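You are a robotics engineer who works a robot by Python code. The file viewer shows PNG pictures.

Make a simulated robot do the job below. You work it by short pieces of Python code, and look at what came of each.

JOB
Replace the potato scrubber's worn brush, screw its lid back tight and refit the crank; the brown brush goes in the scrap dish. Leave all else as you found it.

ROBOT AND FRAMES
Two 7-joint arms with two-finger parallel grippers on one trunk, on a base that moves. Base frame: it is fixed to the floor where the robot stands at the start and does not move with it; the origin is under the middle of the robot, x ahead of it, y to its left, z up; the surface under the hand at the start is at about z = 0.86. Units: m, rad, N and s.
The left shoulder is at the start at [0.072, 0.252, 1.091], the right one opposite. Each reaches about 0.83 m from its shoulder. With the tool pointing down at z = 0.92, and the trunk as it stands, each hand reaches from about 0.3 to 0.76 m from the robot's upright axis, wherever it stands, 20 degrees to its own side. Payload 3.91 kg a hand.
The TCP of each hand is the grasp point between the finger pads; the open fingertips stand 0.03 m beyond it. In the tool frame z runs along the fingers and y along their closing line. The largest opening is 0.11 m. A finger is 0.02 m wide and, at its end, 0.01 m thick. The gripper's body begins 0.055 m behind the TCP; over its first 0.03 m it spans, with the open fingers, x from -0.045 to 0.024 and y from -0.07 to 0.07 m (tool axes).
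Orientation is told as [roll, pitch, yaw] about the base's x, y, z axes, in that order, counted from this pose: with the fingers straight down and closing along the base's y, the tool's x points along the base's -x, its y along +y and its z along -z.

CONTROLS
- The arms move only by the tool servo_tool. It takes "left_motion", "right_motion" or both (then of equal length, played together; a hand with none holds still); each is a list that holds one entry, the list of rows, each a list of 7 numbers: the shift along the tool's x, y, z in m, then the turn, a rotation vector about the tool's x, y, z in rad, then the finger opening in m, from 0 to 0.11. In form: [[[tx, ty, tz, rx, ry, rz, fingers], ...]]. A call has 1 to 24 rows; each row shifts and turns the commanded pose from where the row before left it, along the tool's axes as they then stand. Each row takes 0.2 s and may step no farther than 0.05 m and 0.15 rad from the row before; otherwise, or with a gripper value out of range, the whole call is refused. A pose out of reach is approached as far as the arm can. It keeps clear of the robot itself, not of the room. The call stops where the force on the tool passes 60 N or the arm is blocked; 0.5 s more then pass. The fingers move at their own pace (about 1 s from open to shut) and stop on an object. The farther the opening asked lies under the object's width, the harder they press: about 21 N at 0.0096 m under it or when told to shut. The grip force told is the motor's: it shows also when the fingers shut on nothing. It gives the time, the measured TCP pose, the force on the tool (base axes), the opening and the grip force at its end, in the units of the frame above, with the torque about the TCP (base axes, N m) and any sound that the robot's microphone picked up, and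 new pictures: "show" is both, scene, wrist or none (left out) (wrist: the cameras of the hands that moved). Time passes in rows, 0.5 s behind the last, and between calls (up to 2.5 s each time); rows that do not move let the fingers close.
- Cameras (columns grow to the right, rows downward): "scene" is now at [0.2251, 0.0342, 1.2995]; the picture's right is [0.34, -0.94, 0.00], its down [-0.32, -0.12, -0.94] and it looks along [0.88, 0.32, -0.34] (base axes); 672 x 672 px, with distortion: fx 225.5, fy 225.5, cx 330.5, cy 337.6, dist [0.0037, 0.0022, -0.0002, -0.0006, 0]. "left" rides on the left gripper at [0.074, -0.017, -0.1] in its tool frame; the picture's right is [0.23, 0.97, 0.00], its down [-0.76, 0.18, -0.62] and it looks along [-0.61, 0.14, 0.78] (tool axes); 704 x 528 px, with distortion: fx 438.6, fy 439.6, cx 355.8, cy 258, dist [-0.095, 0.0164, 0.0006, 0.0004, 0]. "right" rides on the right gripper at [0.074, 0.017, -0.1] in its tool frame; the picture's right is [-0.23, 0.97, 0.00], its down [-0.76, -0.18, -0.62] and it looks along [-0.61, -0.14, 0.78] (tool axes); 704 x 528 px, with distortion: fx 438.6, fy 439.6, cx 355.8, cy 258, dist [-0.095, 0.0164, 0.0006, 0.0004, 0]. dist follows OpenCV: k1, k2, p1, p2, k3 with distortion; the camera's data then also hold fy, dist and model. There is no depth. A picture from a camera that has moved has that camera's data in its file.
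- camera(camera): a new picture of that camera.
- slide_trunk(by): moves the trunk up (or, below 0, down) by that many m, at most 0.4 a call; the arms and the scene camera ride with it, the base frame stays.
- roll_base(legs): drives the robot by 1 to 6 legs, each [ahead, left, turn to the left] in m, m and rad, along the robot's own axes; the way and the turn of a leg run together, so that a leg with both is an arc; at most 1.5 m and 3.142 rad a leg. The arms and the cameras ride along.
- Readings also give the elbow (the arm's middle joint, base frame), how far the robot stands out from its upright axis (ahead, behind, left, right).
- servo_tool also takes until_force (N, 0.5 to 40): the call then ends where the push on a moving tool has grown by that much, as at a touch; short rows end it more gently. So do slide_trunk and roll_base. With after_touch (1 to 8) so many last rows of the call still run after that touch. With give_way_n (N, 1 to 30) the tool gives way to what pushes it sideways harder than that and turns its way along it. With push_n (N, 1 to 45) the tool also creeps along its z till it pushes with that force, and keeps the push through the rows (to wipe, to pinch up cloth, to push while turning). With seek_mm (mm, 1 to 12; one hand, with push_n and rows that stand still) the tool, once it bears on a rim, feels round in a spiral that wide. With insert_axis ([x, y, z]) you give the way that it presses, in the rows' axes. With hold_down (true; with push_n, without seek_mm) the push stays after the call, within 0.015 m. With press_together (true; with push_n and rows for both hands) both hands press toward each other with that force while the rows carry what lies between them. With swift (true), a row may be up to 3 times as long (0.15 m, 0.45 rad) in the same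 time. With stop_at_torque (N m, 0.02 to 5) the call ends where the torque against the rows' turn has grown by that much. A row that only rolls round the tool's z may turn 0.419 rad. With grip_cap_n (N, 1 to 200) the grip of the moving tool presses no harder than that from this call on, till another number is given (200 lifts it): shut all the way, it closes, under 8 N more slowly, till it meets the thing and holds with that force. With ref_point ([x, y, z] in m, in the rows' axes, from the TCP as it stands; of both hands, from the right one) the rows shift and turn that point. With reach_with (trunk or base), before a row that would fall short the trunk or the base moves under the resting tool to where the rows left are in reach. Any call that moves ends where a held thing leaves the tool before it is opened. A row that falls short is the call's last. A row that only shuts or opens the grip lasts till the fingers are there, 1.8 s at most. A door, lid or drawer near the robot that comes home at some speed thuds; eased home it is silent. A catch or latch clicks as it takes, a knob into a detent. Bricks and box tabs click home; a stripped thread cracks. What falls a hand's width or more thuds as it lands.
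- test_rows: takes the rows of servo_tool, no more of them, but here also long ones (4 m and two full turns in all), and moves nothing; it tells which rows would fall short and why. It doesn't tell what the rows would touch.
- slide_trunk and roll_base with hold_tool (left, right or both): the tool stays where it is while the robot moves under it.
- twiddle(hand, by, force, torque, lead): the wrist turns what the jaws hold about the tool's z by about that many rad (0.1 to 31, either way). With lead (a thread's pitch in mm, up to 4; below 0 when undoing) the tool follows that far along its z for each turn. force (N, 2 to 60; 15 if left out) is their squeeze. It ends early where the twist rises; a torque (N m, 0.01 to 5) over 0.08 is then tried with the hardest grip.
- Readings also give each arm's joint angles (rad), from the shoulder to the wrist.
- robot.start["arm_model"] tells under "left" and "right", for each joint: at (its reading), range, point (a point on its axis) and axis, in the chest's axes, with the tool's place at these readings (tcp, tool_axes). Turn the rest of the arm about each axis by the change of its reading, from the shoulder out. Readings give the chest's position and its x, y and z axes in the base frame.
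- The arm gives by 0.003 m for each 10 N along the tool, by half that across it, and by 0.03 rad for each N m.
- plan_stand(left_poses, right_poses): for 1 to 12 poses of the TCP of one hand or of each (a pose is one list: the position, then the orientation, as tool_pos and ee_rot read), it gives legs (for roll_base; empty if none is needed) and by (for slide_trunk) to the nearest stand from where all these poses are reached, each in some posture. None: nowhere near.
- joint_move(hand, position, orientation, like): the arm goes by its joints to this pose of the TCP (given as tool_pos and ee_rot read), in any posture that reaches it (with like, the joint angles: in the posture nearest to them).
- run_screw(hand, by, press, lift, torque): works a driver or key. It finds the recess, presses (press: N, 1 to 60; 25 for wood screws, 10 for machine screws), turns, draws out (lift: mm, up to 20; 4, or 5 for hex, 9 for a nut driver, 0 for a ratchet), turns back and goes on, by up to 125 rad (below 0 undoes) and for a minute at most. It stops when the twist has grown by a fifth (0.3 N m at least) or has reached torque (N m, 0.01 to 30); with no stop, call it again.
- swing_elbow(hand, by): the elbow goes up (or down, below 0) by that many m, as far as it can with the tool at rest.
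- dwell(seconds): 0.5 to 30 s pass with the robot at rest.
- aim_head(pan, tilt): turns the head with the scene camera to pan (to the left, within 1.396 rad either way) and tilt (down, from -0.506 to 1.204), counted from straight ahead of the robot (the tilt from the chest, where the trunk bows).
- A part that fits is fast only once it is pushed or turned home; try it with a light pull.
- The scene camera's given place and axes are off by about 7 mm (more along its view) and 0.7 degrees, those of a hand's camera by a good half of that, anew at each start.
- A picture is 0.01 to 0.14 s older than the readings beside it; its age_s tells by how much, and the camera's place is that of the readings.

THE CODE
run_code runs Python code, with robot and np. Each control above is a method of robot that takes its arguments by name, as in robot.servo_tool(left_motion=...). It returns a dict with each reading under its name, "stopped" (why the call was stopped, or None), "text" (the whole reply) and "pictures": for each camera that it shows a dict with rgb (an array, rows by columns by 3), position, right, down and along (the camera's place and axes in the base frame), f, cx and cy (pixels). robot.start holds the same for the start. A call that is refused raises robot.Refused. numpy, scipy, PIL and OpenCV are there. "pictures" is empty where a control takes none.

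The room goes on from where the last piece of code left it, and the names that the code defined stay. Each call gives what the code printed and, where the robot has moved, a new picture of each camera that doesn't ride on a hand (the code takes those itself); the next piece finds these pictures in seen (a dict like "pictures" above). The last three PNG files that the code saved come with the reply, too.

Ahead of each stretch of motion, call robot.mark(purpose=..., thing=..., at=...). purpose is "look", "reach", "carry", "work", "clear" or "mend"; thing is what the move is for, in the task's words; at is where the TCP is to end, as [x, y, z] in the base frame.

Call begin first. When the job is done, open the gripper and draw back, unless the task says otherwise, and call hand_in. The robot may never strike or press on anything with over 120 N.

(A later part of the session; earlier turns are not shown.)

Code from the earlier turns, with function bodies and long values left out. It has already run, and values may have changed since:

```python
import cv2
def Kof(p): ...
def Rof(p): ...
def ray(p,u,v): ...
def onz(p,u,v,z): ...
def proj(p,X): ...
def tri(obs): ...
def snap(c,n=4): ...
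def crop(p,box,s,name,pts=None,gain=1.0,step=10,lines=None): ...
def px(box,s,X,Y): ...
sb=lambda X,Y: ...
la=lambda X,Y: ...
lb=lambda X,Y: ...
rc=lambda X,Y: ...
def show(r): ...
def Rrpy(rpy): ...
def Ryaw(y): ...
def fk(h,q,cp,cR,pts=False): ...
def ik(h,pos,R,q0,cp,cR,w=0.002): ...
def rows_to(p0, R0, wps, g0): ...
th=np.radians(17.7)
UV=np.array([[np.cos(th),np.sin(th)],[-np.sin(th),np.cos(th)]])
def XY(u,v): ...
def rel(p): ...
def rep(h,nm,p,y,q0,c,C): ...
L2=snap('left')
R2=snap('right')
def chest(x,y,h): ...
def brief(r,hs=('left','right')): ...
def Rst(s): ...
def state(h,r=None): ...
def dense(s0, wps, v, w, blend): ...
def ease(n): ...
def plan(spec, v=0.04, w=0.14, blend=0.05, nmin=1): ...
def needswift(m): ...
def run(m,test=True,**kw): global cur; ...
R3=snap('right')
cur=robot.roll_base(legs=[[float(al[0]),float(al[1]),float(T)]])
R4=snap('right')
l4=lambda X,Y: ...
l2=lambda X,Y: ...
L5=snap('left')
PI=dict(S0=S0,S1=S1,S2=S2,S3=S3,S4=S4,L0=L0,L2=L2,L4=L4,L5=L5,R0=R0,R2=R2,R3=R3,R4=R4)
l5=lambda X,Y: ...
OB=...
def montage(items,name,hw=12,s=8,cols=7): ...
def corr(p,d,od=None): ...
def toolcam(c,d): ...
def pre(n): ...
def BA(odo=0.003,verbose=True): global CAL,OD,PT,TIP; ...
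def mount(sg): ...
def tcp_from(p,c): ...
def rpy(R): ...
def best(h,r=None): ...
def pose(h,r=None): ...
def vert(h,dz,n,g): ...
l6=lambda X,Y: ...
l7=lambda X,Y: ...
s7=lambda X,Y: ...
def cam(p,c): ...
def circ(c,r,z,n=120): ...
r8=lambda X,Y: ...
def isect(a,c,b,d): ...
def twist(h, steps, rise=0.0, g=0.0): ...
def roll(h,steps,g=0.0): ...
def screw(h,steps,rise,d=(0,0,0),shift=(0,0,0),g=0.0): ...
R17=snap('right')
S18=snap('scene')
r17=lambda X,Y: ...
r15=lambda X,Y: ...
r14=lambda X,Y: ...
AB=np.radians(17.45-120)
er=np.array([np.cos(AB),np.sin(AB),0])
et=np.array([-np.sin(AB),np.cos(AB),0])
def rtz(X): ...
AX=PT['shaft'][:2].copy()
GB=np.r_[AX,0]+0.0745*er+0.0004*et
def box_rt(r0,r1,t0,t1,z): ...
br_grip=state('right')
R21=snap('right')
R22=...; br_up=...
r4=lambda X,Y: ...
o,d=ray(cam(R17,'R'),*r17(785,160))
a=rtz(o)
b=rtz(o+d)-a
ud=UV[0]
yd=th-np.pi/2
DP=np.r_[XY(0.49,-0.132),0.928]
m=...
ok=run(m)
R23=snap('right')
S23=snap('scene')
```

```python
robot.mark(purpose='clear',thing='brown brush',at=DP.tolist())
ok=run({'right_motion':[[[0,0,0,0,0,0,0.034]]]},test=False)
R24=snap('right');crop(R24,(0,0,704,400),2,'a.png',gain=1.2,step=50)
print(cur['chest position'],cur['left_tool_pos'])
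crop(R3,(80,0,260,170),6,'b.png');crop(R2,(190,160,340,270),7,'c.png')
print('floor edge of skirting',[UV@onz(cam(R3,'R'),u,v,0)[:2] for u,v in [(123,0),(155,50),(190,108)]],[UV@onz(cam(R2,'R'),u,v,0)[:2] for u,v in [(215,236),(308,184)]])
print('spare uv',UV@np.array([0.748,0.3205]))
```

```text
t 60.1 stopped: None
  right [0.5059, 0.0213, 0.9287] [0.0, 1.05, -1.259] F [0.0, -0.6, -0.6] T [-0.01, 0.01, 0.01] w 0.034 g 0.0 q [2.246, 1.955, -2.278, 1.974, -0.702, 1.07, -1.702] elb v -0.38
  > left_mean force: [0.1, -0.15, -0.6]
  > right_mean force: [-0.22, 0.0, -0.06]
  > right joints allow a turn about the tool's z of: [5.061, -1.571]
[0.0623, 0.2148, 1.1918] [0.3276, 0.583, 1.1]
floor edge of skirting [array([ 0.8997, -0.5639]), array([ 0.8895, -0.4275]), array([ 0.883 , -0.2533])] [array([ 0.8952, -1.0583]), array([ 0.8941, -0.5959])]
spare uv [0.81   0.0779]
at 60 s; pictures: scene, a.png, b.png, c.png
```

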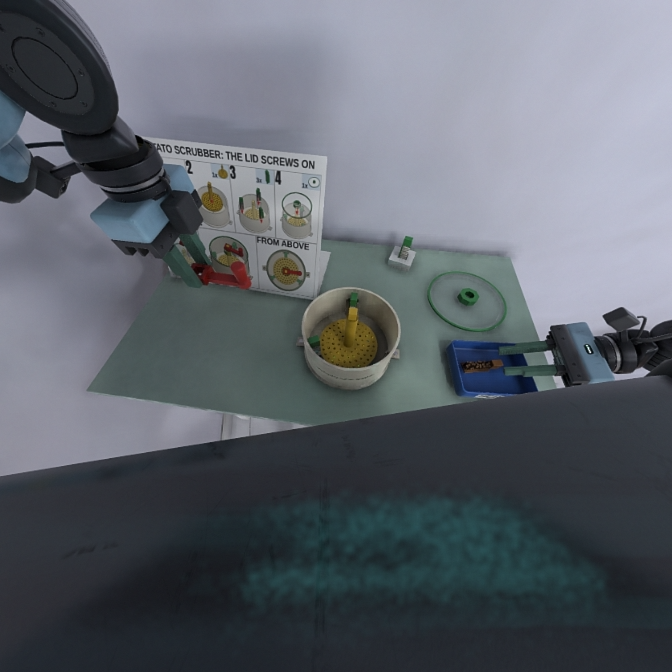

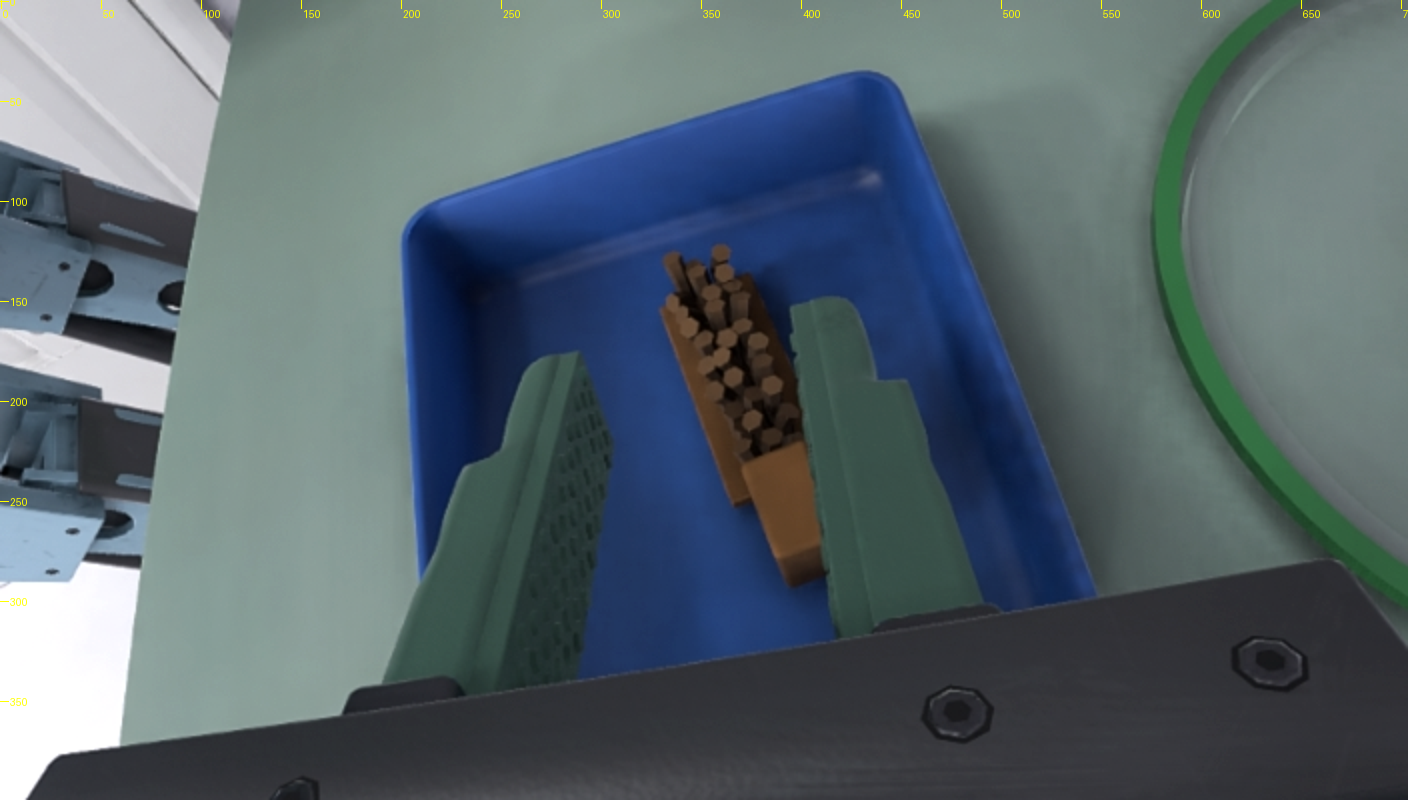

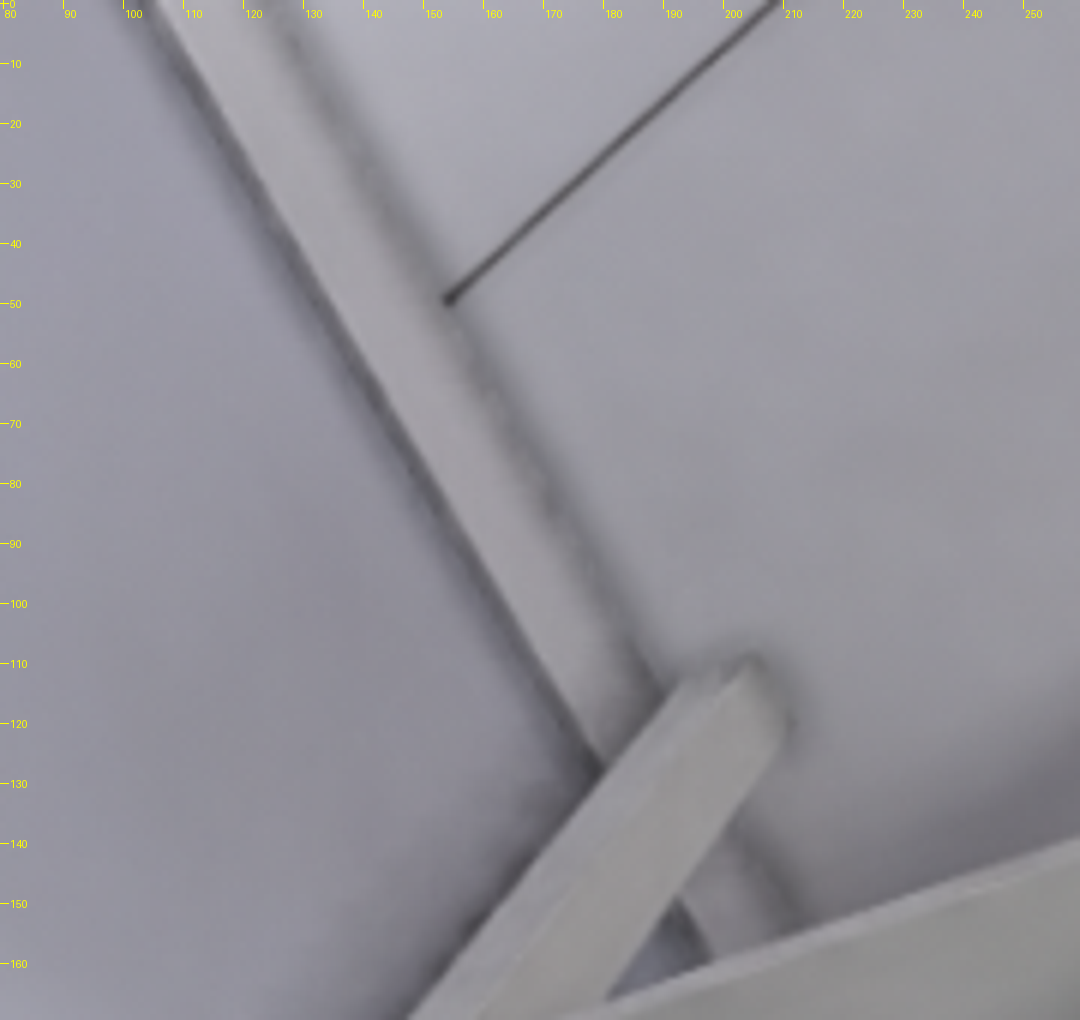

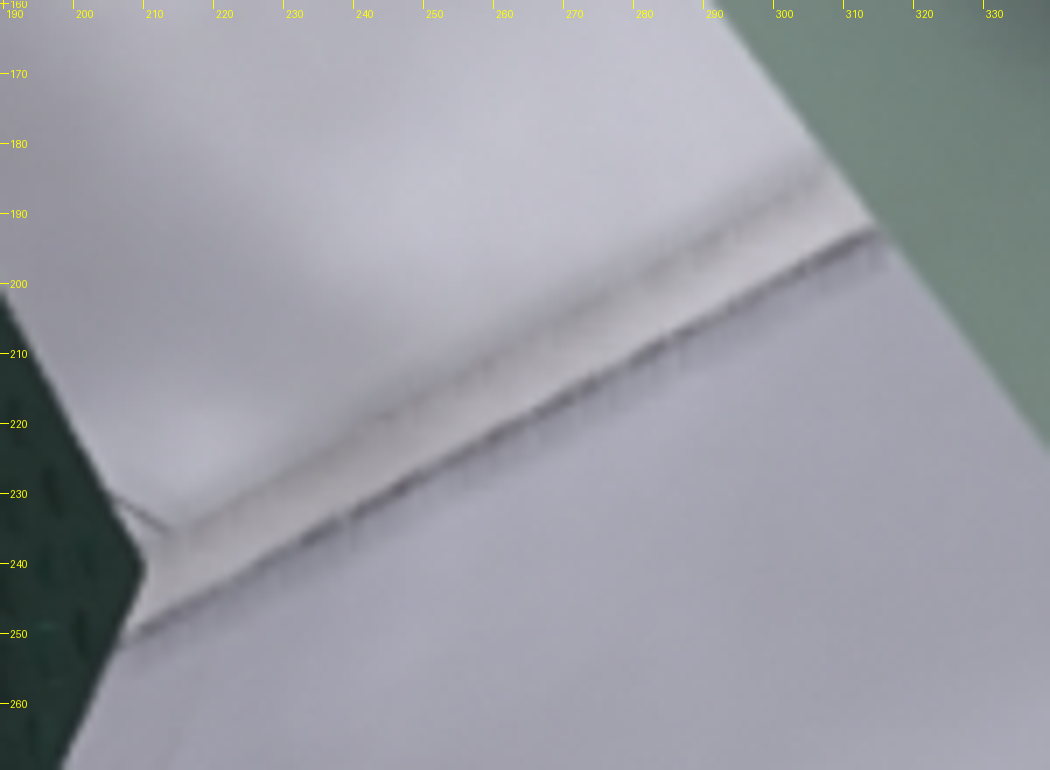

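```python
ysp=np.radians(91.7)-2*np.pi;bk=np.array([np.cos(ysp),np.sin(ysp)])
PI.update(S18=S18)
OB['spIN']=dict(R4=r4(356,932),L5=px((595,225),8,732,988),L2=px((175,255),12,197,805),S18=px((380,228),20,640,263))
OB['spIF']=dict(R4=r4(168,848),L5=px((595,225),8,806,1030),L2=px((175,255),12,203,885),S18=px((380,228),20,660,203))
OB['spON']=dict(R4=r4(322,1175),L2=px((175,255),12,412,828),S18=px((380,228),20,478,228))
OB['spOF']=dict(R4=r4(128,1087),L2=px((175,255),12,412,912),S18=px((380,228),20,503,160))
BA(0.001,False)
SP=np.mean([PT[k] for k in ['spIN','spIF','spON','spOF']],0);print([PT[k] for k in ['spIN','spIF','spON','spOF']],SP)
GS=np.r_[SP[:2]-0.0045*bk,SP[2]+0.012]
m=plan({'right':([[*XY(0.50,-0.145),0.975,-1.35,*(ud*.95)],[*XY(0.6,-0.08),1.03,-2.6,*(ud*.2)],[*XY(0.74,0.035),1.035,-4.5],[*GS[:2],1.02,ysp],[*GS[:2],0.988,ysp]],0.034,yd)},blend=0.025,v=0.035,w=0.25)
robot.mark(purpose='reach',thing='new brush',at=GS.tolist())
ok=run(m);print(state('right'))
R25=snap('right');S25=snap('scene')
c=cam(R25,'R')
crop(R25,(250,50,450,270),6,'a.png',gain=1.3,lines=[proj(c,[PT[k] for k in ['spIN','spIF','spOF','spON','spIN']])]);crop(R25,(0,0,704,400),2,'b.png',step=50)
```

```text
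cost 144.0 {'L': array([ 0.0032, -0.0004,  0.0062, -0.0053, -0.0005,  0.0085]), 'R': array([ 0.0031,  0.0007, -0.0012, -0.008 , -0.0024, -0.0017]), 'S': array([ 0.0002, -0.0066,  0.0048, -0.0071,  0.0015, -0.0046])} od [-0.0004  0.0005  0.0001] tip [-0.0004  0.001  -0.     -0.0001]
[array([0.7419, 0.3103, 0.9416]), array([0.7548, 0.3106, 0.9421]), array([0.7413, 0.332 , 0.941 ]), array([0.7554, 0.3324, 0.9411])] [0.7484 0.3213 0.9415]
t 64.6 stopped: None
  right [0.7507, 0.316, 0.9889] [-0.006, -0.005, 1.598] F [0.3, 0.4, -0.3] T [0.0, 0.0, 0.01] w 0.034 g 0.0 q [2.021, 0.471, -1.805, 0.826, -1.384, 1.466, 2.478] elb v -0.082
  > right joints allow a turn about the tool's z of: [0.524, -5.411]
[ 0.7502  0.3163  0.9894  1.5981  0.005  -0.005 ]
at 65 s; pictures: scene, a.png, b.png
```

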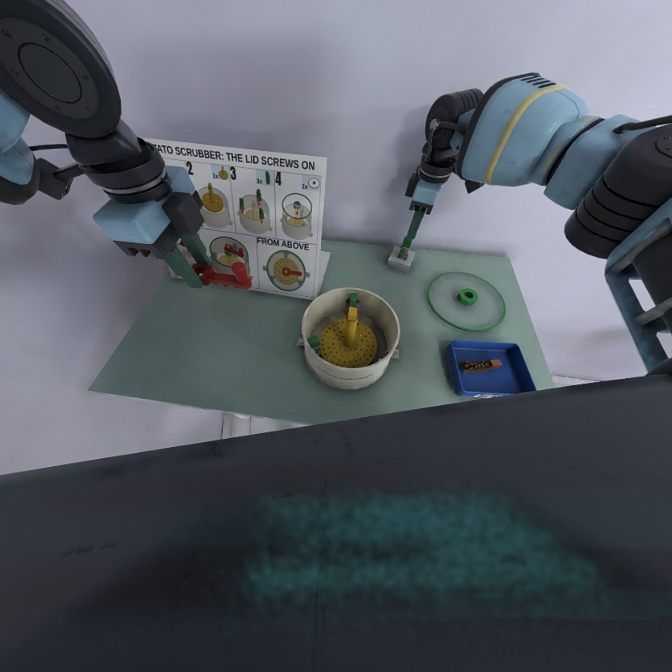

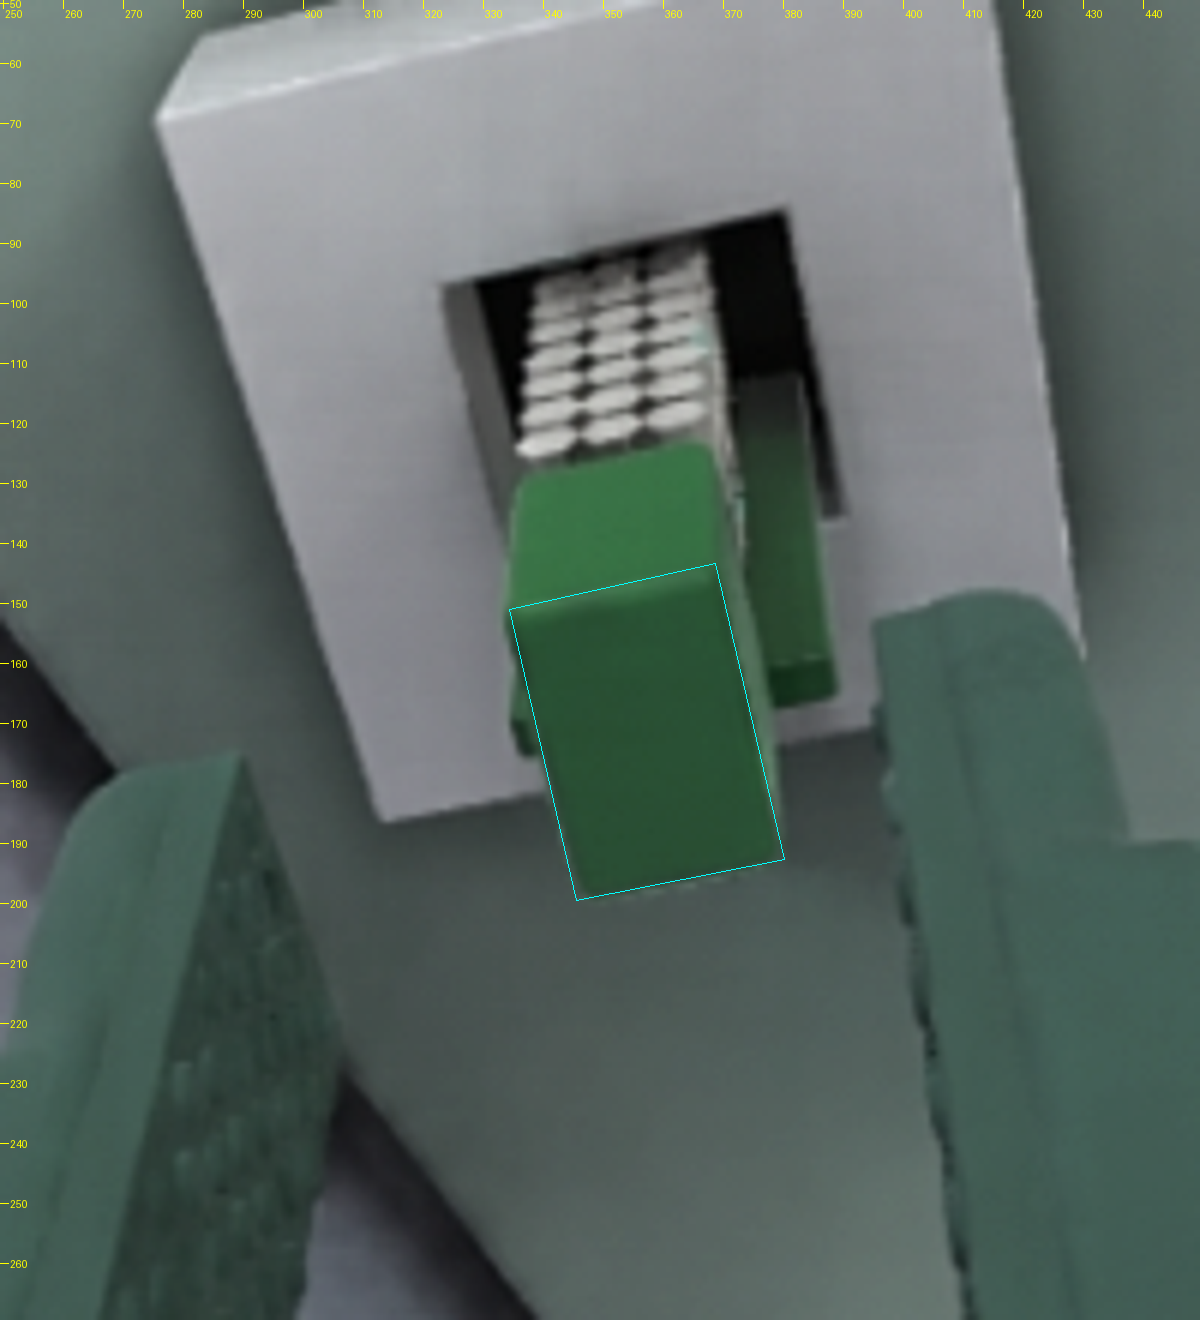

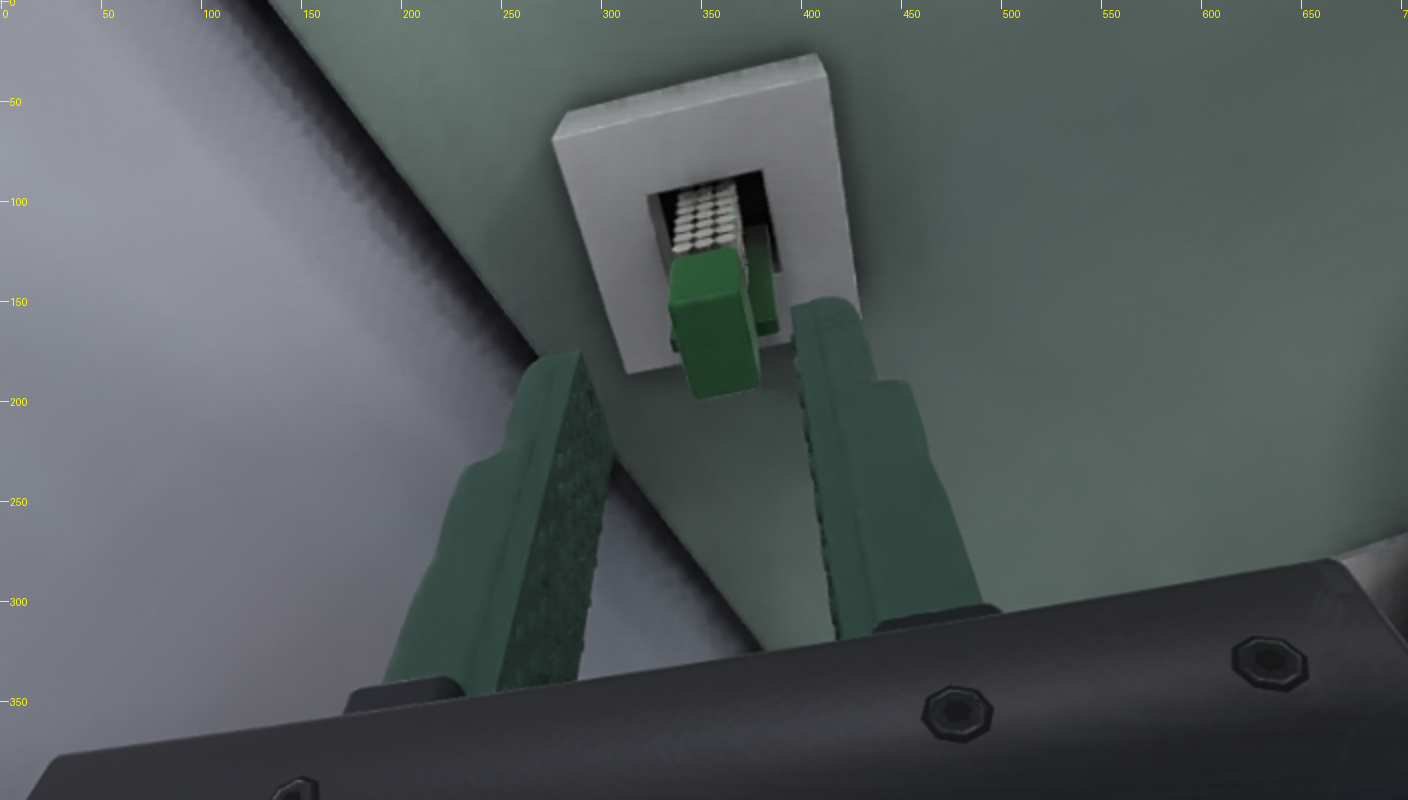

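```python
s=state('right');g=GS.copy();g[:2]=0.75*GS[:2]+0.25*s[:2]
m=plan({'right':([[*g[:2],0.975,ysp,*(s[4:]*.3)],[*g,ysp,*(s[4:]*.3)]],0.028,ysp)},v=0.014,blend=0.004)
m['right_motion'][0].append([0,0,0,0,0,0,0.0])
ok=run(m);sp_grip=state('right');print(sp_grip,GS)
R26=snap('right')
crop(R26,(250,50,450,300),5,'a.png',gain=1.3)
if ok and not cur['stopped'] and 0.011<cur['right_gripper_width']<0.016 and np.linalg.norm(cur['right_contact_force'])<7:
    robot.mark(purpose='carry',thing='new brush',at=br_grip[:3].tolist())
    ok=run(vert('right',0.034,4,0.0),until_force=10)
    print(state('right'))
    R27=snap('right');crop(R27,(250,50,450,300),5,'b.png',gain=1.3)
```

```text
t 66.2 stopped: None
  right [0.7493, 0.3177, 0.953] [0.004, -0.006, 1.598] F [0.0, 0.3, 2.2] T [0.06, -0.02, -0.01] w 0.013 g 21.1 q [1.96, 0.456, -1.808, 0.798, -1.395, 1.417, 2.468] elb v -0.081
  > right joints allow a turn about the tool's z of: [0.524, -5.411]
[0.749  0.3174 0.9531 1.5974 0.0035 0.0033] [0.7485 0.3168 0.9535]
t 67.9 stopped: None
  right [0.7486, 0.3182, 0.9869] [0.004, -0.006, 1.596] F [-0.6, 0.1, 0.7] T [0.01, 0.0, 0.02] w 0.0129 g 21.1 q [2.014, 0.466, -1.798, 0.817, -1.388, 1.471, 2.477] elb v -0.084
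  > right joints allow a turn about the tool's z of: [0.524, -5.411]
[0.7487 0.3176 0.9869 1.5965 0.0034 0.0033]
at 68 s; pictures: scene, a.png, b.png
```

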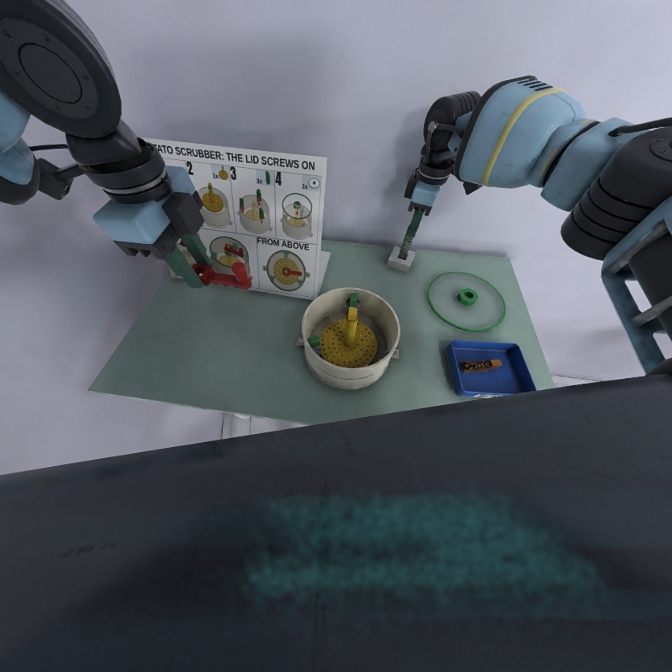

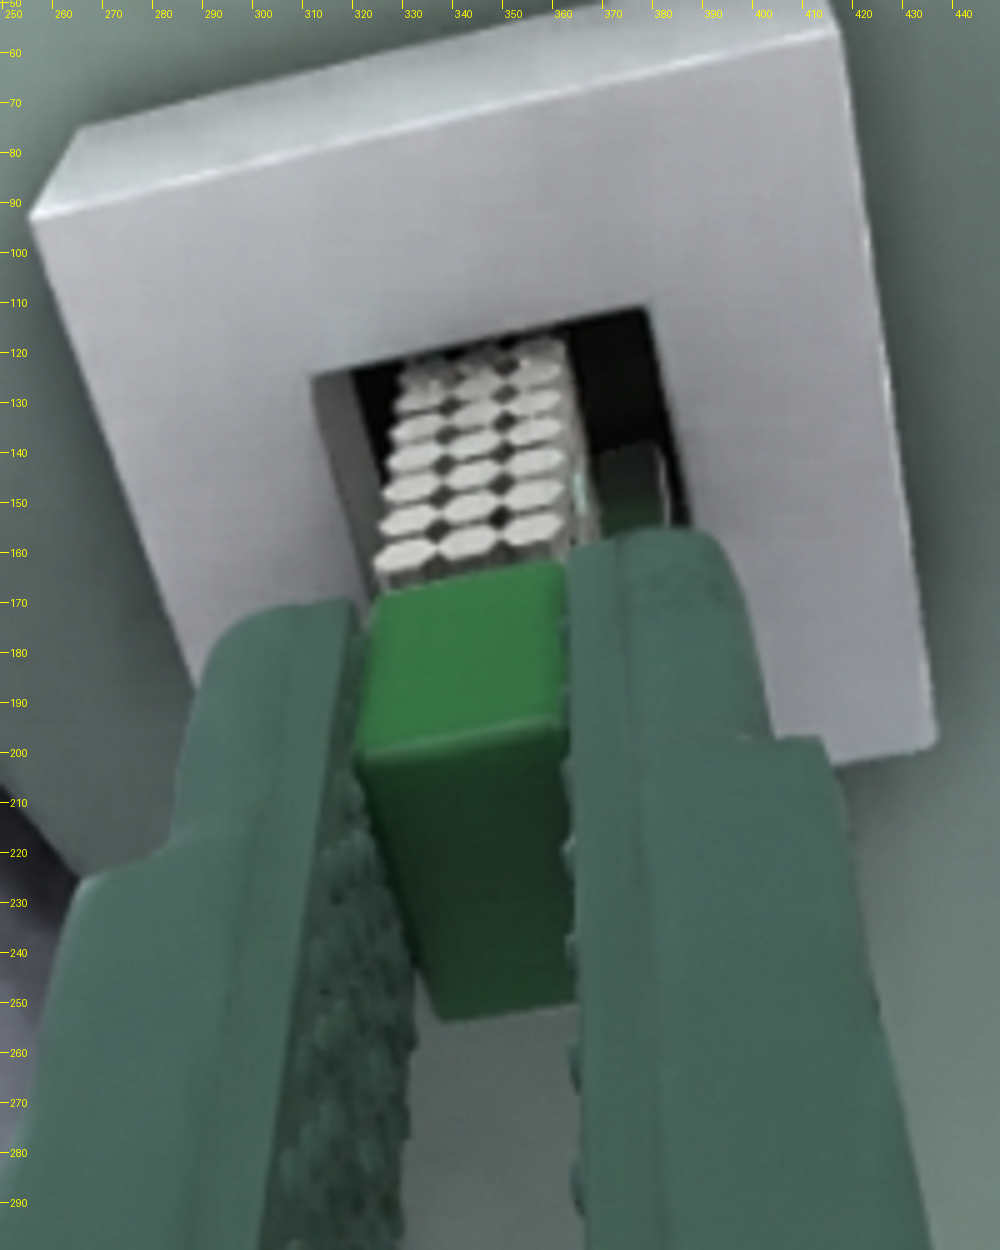

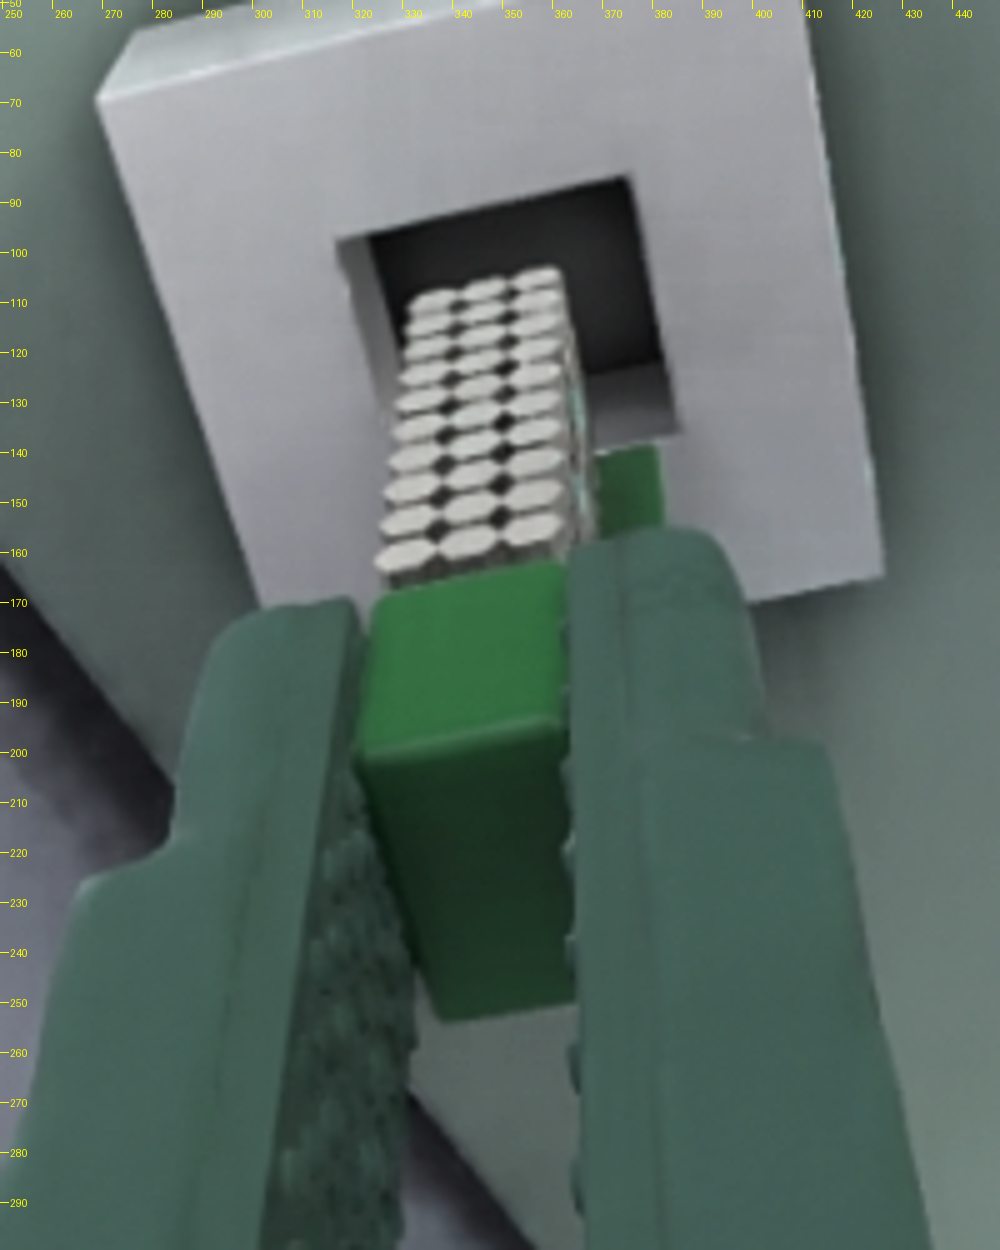

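```python
def RT(r,t,z): return np.r_[AX,z]+r*er+t*et
s=state('right')
m=plan({'right':([[*XY(0.795,0.072),1.03,-4.66],[*XY(0.73,0.07),1.075,-4.35],[*RT(0.069,0.001,1.09),AB],[*RT(0.071,0.001,1.058),AB],[*RT(0.0742,0.001,1.0386),AB]],0.0,ysp)},blend=0.015,v=0.035,w=0.25)
ok=run(m);s=state('right');print(rtz(s[:3]),s)
R28=snap('right')
crop(R28,(300,60,410,170),10,'a.png',gain=1.6);crop(R22,(300,60,410,170),10,'b.png',gain=1.6);crop(R28,(0,0,704,400),2,'c.png',step=50)
```

```text
t 71.7 stopped: None
  right [0.3971, 0.2764, 1.039] [0.004, -0.009, -1.783] F [0.5, -0.4, -0.7] T [-0.02, 0.01, -0.01] w 0.0129 g 21.0 q [2.117, 0.703, -1.602, 2.292, -1.414, 1.552, 0.826] elb v -0.157
  > right joints allow a turn about the tool's z of: [2.443, -3.84]
[ 0.0749 -0.0006  1.0394] [ 0.3968  0.2756  1.0394 -1.7847 -0.0088 -0.001 ]
at 72 s; pictures: scene, a.png, b.png, c.png
```

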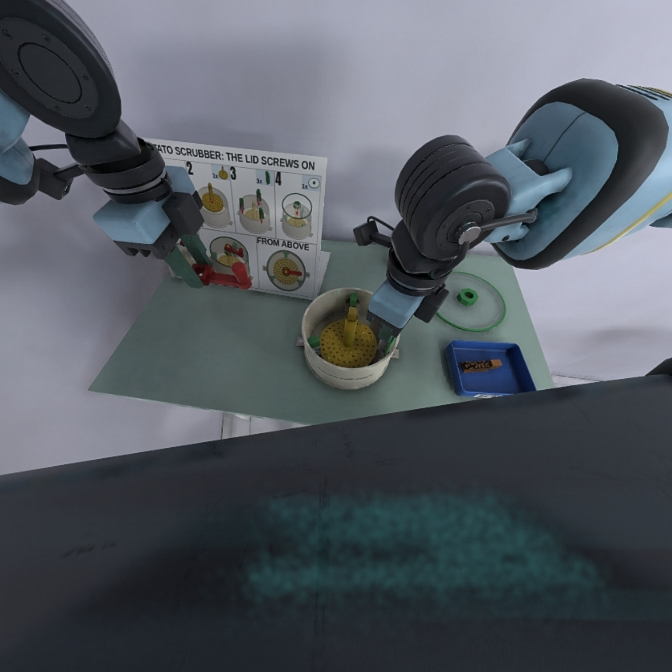

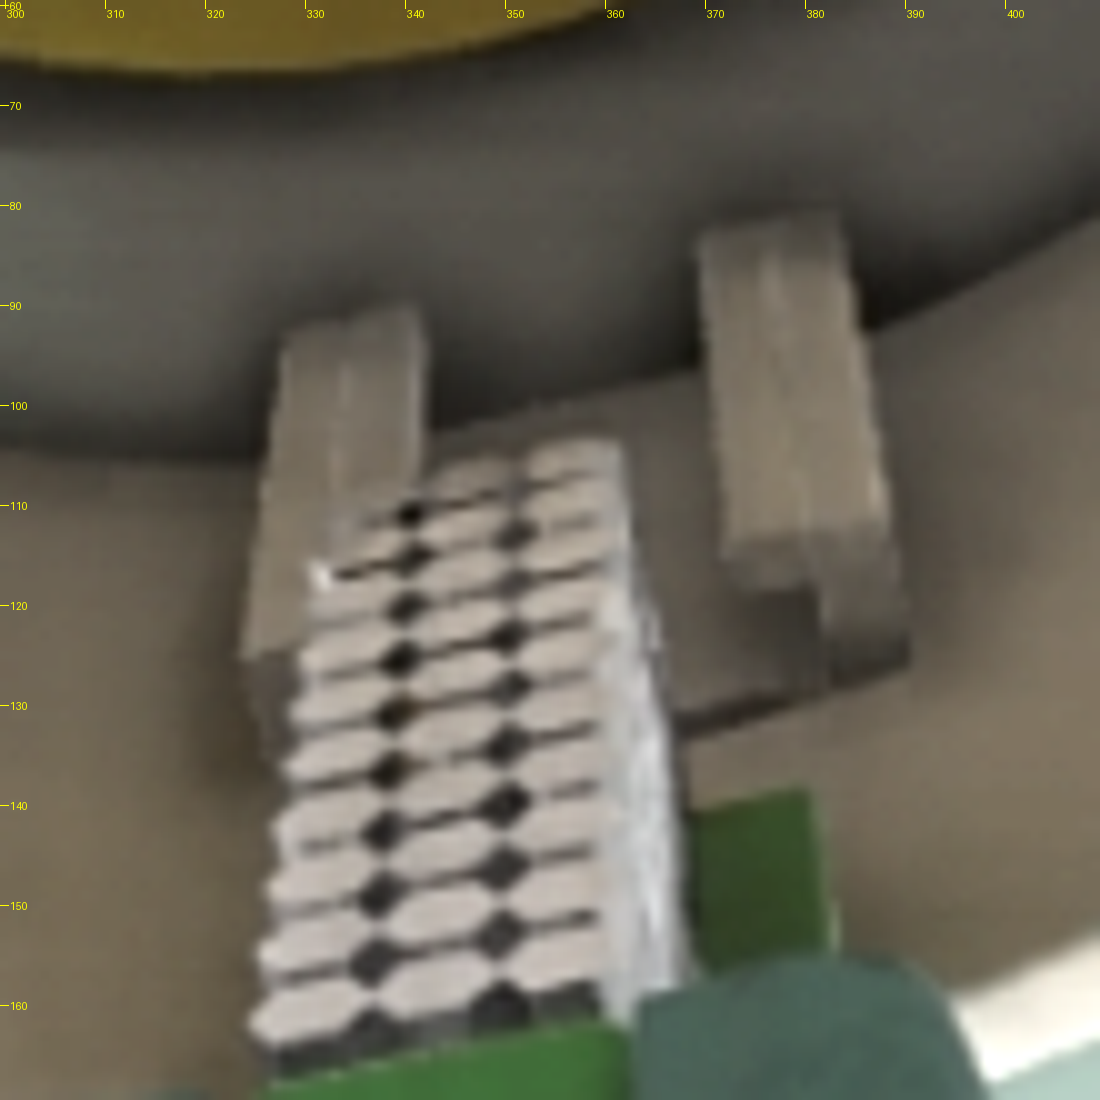

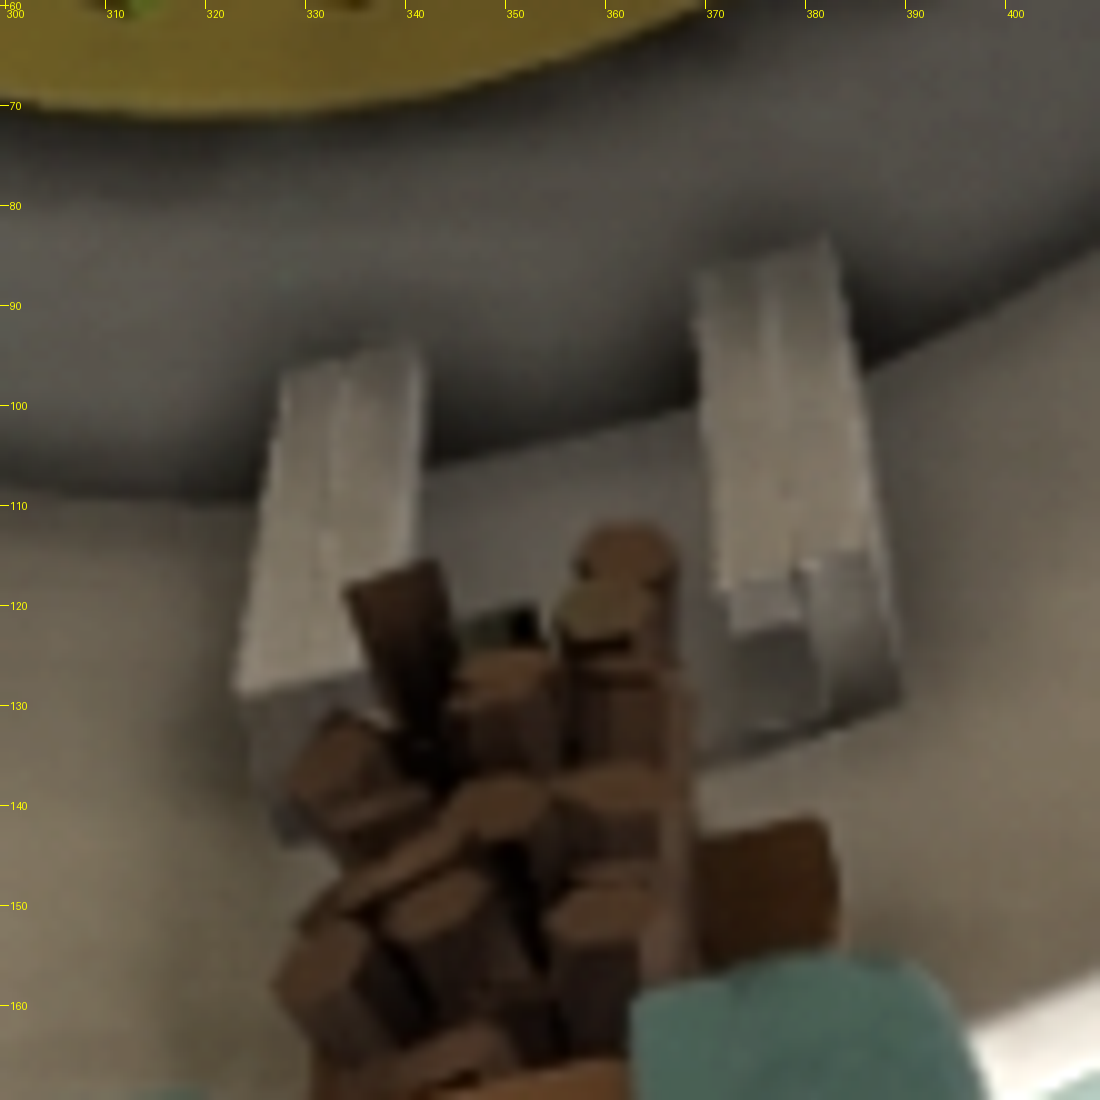

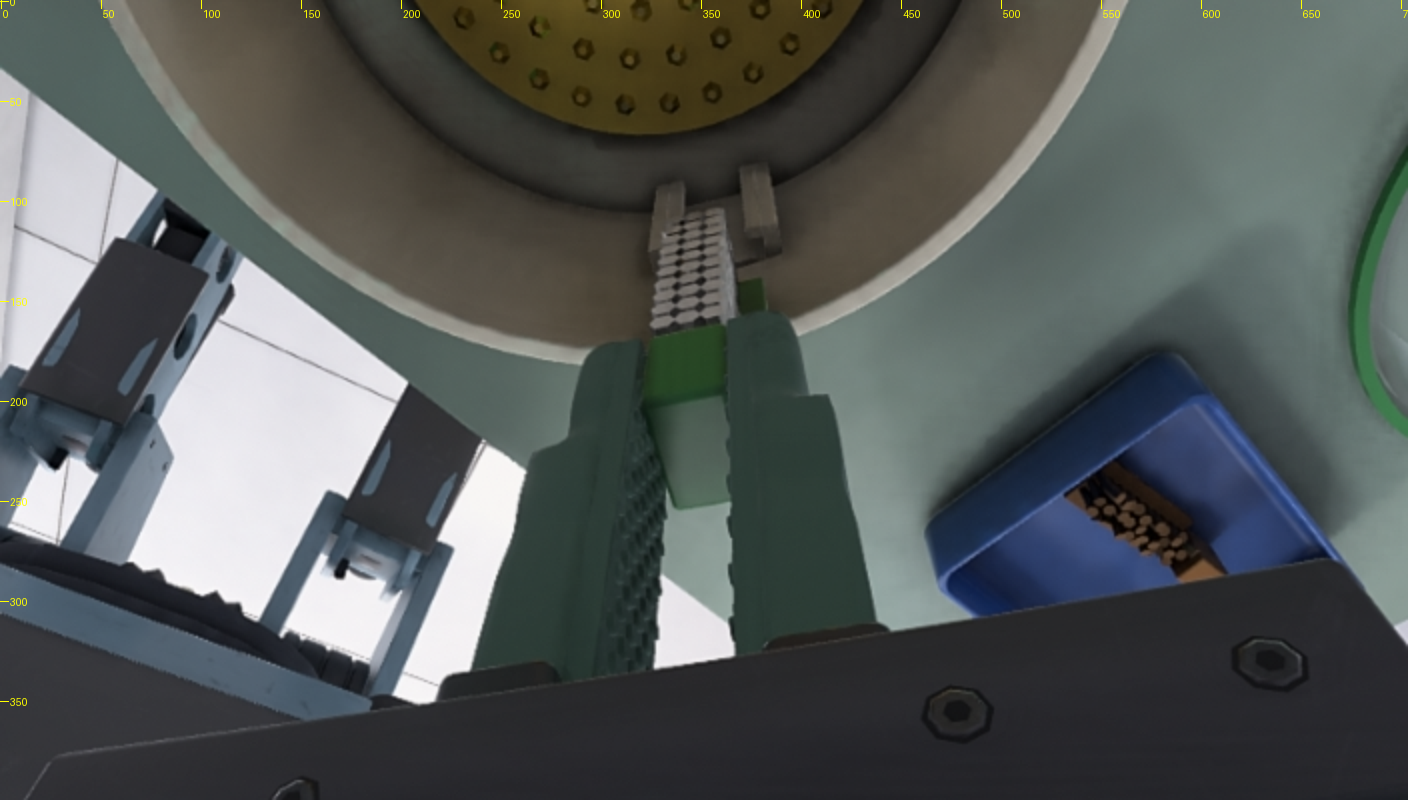

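```python
r28=lambda X,Y:px((300,60),10,X,Y)
for nm,p,zt,pl,sl,bkp,lo,ro in [('brown',R22,1.0386,(826,815),(806,622),(830,722),(232,694),(868,546)),('green',R28,1.0394,(812,786),(815,582),(832,678),(240,658),(884,516))]:
    c=cam(p,'R')
    print(nm,'plate corner',[rtz(onz(c,*r28(*pl),zt-L)) for L in (.088,.092)],'slot corner',rtz(onz(c,*r28(*sl),.928)),'back',rtz(onz(c,*r28(*bkp),.928)),'outer',rtz(onz(c,*r28(*lo),.928)),rtz(onz(c,*r28(*ro),.928)),'tcp',rtz(tcp_from(p,'R')[0]))
c=cam(R25,'R');r25=lambda X,Y:px((250,50),6,X,Y)
print([onz(c,*r25(*q),0.9215) for q in [(830,655),(838,697),(520,759),(511,718)]])
```

```text
brown plate corner [array([0.0851, 0.014 , 0.9506]), array([0.0869, 0.0139, 0.9466])] slot corner [0.0849 0.0141 0.928 ] back [0.0904 0.0142 0.928 ] outer [ 0.0821 -0.0149  0.928 ] [0.0818 0.0179 0.928 ] tcp [0.0738 0.0017 1.0381]
green plate corner [array([0.0854, 0.0123, 0.9514]), array([0.0872, 0.0121, 0.9474])] slot corner [0.0853 0.0136 0.928 ] back [0.0904 0.0135 0.928 ] outer [ 0.0827 -0.0156  0.928 ] [0.0826 0.0176 0.928 ] tcp [0.0749 0.0001 1.0396]
[array([0.7367, 0.3279, 0.9215]), array([0.7366, 0.3312, 0.9215]), array([0.7599, 0.3316, 0.9215]), array([0.7598, 0.3283, 0.9215])]
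at 72 s; pictures: none, as the robot has not moved
```

```python
p,R=pose('right');sh=0.0007*et-0.0002*er
zs=[.005,.010,.014,.017,.020,.023,.026,.030]+list(np.arange(.035,.0701,.005))+[.073,.076,.078]
m={'right_motion':[rows_to(p,R,[(p+sh-[0,0,z],R,0.0) for z in zs],0)]}
robot.mark(purpose='work',thing='new brush',at=RT(0.0746,0.001,0.967).tolist())
ok=run(m,until_force=5);s=state('right');print(rtz(s[:3]),s)
R29=snap('right')
crop(R29,(250,70,450,300),5,'a.png',gain=1.6)
```

```text
t 75.8 stopped: stopped in row 18 (right hand): the force on the tool changed by as much as was asked; the commanded pose now lies on the row's line, as far along as the tool got
  right [0.4004, 0.2753, 0.9665] [0.001, -0.006, -1.787] F [-0.8, 0.9, 0.2] T [-0.01, 0.01, 0.01] w 0.0129 g 21.4 q [1.991, 0.702, -1.723, 2.297, -1.621, 1.461, 0.838] elb v -0.157
  > right joints allow a turn about the tool's z of: [2.094, -3.84]
  > stopped in row 18 (right hand): the force on the tool changed by as much as was asked; the commanded pose now lies on the row's line, as far along as the tool got
[0.0748 0.0018 0.9668] [ 0.3991  0.2752  0.9668 -1.7876 -0.0059  0.0011]
at 76 s; pictures: scene, a.png
```

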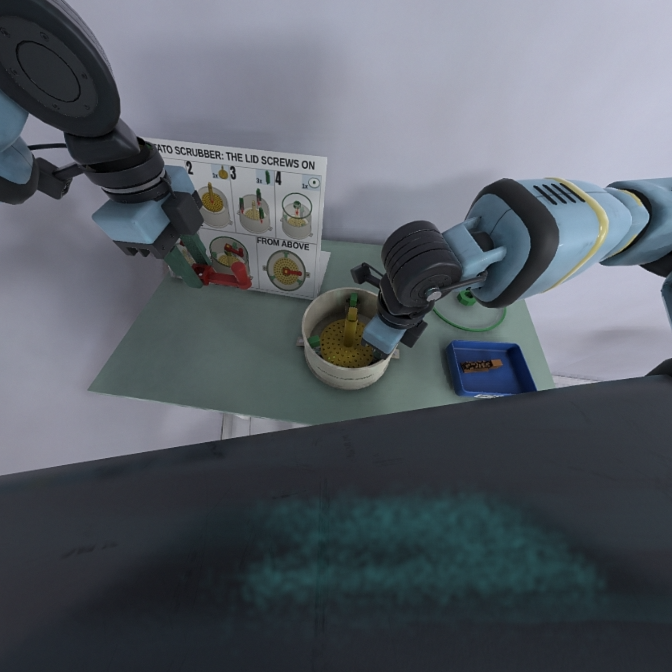

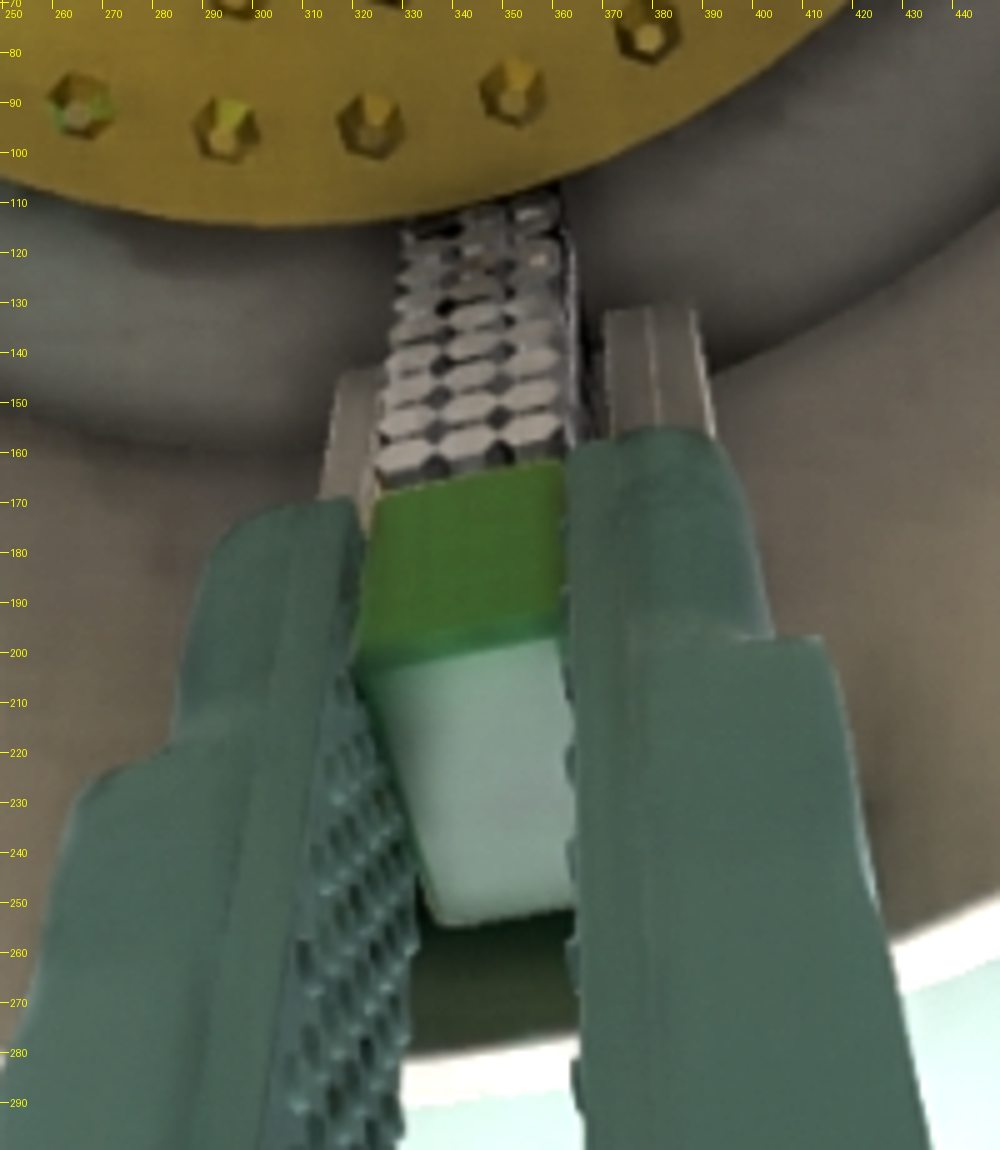

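```python
m=vert('right',-0.004,2,0.0);m['right_motion'][0]+=[[0,0,0,0,0,0,0.0]]*2
ok=run(m,test=False);s=state('right');print(rtz(s[:3]))
R30=snap('right')
def shift(a,b,box):
    x0,y0,x1,y1=box;A=cv2.cvtColor(a['rgb'],cv2.COLOR_RGB2GRAY).astype(np.float32);Bm=cv2.cvtColor(b['rgb'],cv2.COLOR_RGB2GRAY).astype(np.float32)
    W=np.array([[1,0,x0],[0,1,y0]],np.float32)
    cc,W=cv2.findTransformECC(A[y0:y1,x0:x1],Bm,W,cv2.MOTION_TRANSLATION,(3,100,1e-6),None,3);return (W[:,2]-[x0,y0]).round(2),round(cc,3)
print('rim',shift(R29,R30,(440,200,520,280)),'brush',shift(R29,R30,(330,130,360,175)))
crop(R30,(250,70,450,300),5,'a.png',gain=1.6)
```

```text
t 76.6 stopped: None
  right [0.4004, 0.2754, 0.9664] [0.001, -0.006, -1.787] F [-2.3, -3.6, 10.7] T [-0.04, 0.01, 0.0] w 0.0129 g 20.8 q [1.99, 0.702, -1.723, 2.293, -1.621, 1.461, 0.834] elb v -0.156
  > left_mean force: [-0.54, -0.26, -0.59]
  > right_mean force: [-1.71, -2.31, 10.91]
  > right joints allow a turn about the tool's z of: [2.094, -3.84]
[0.075  0.0015 0.9665]
rim (array([0.39, 0.52]), 0.999) brush (array([0.03, 0.02]), 0.995)
at 77 s; pictures: scene, a.png
```

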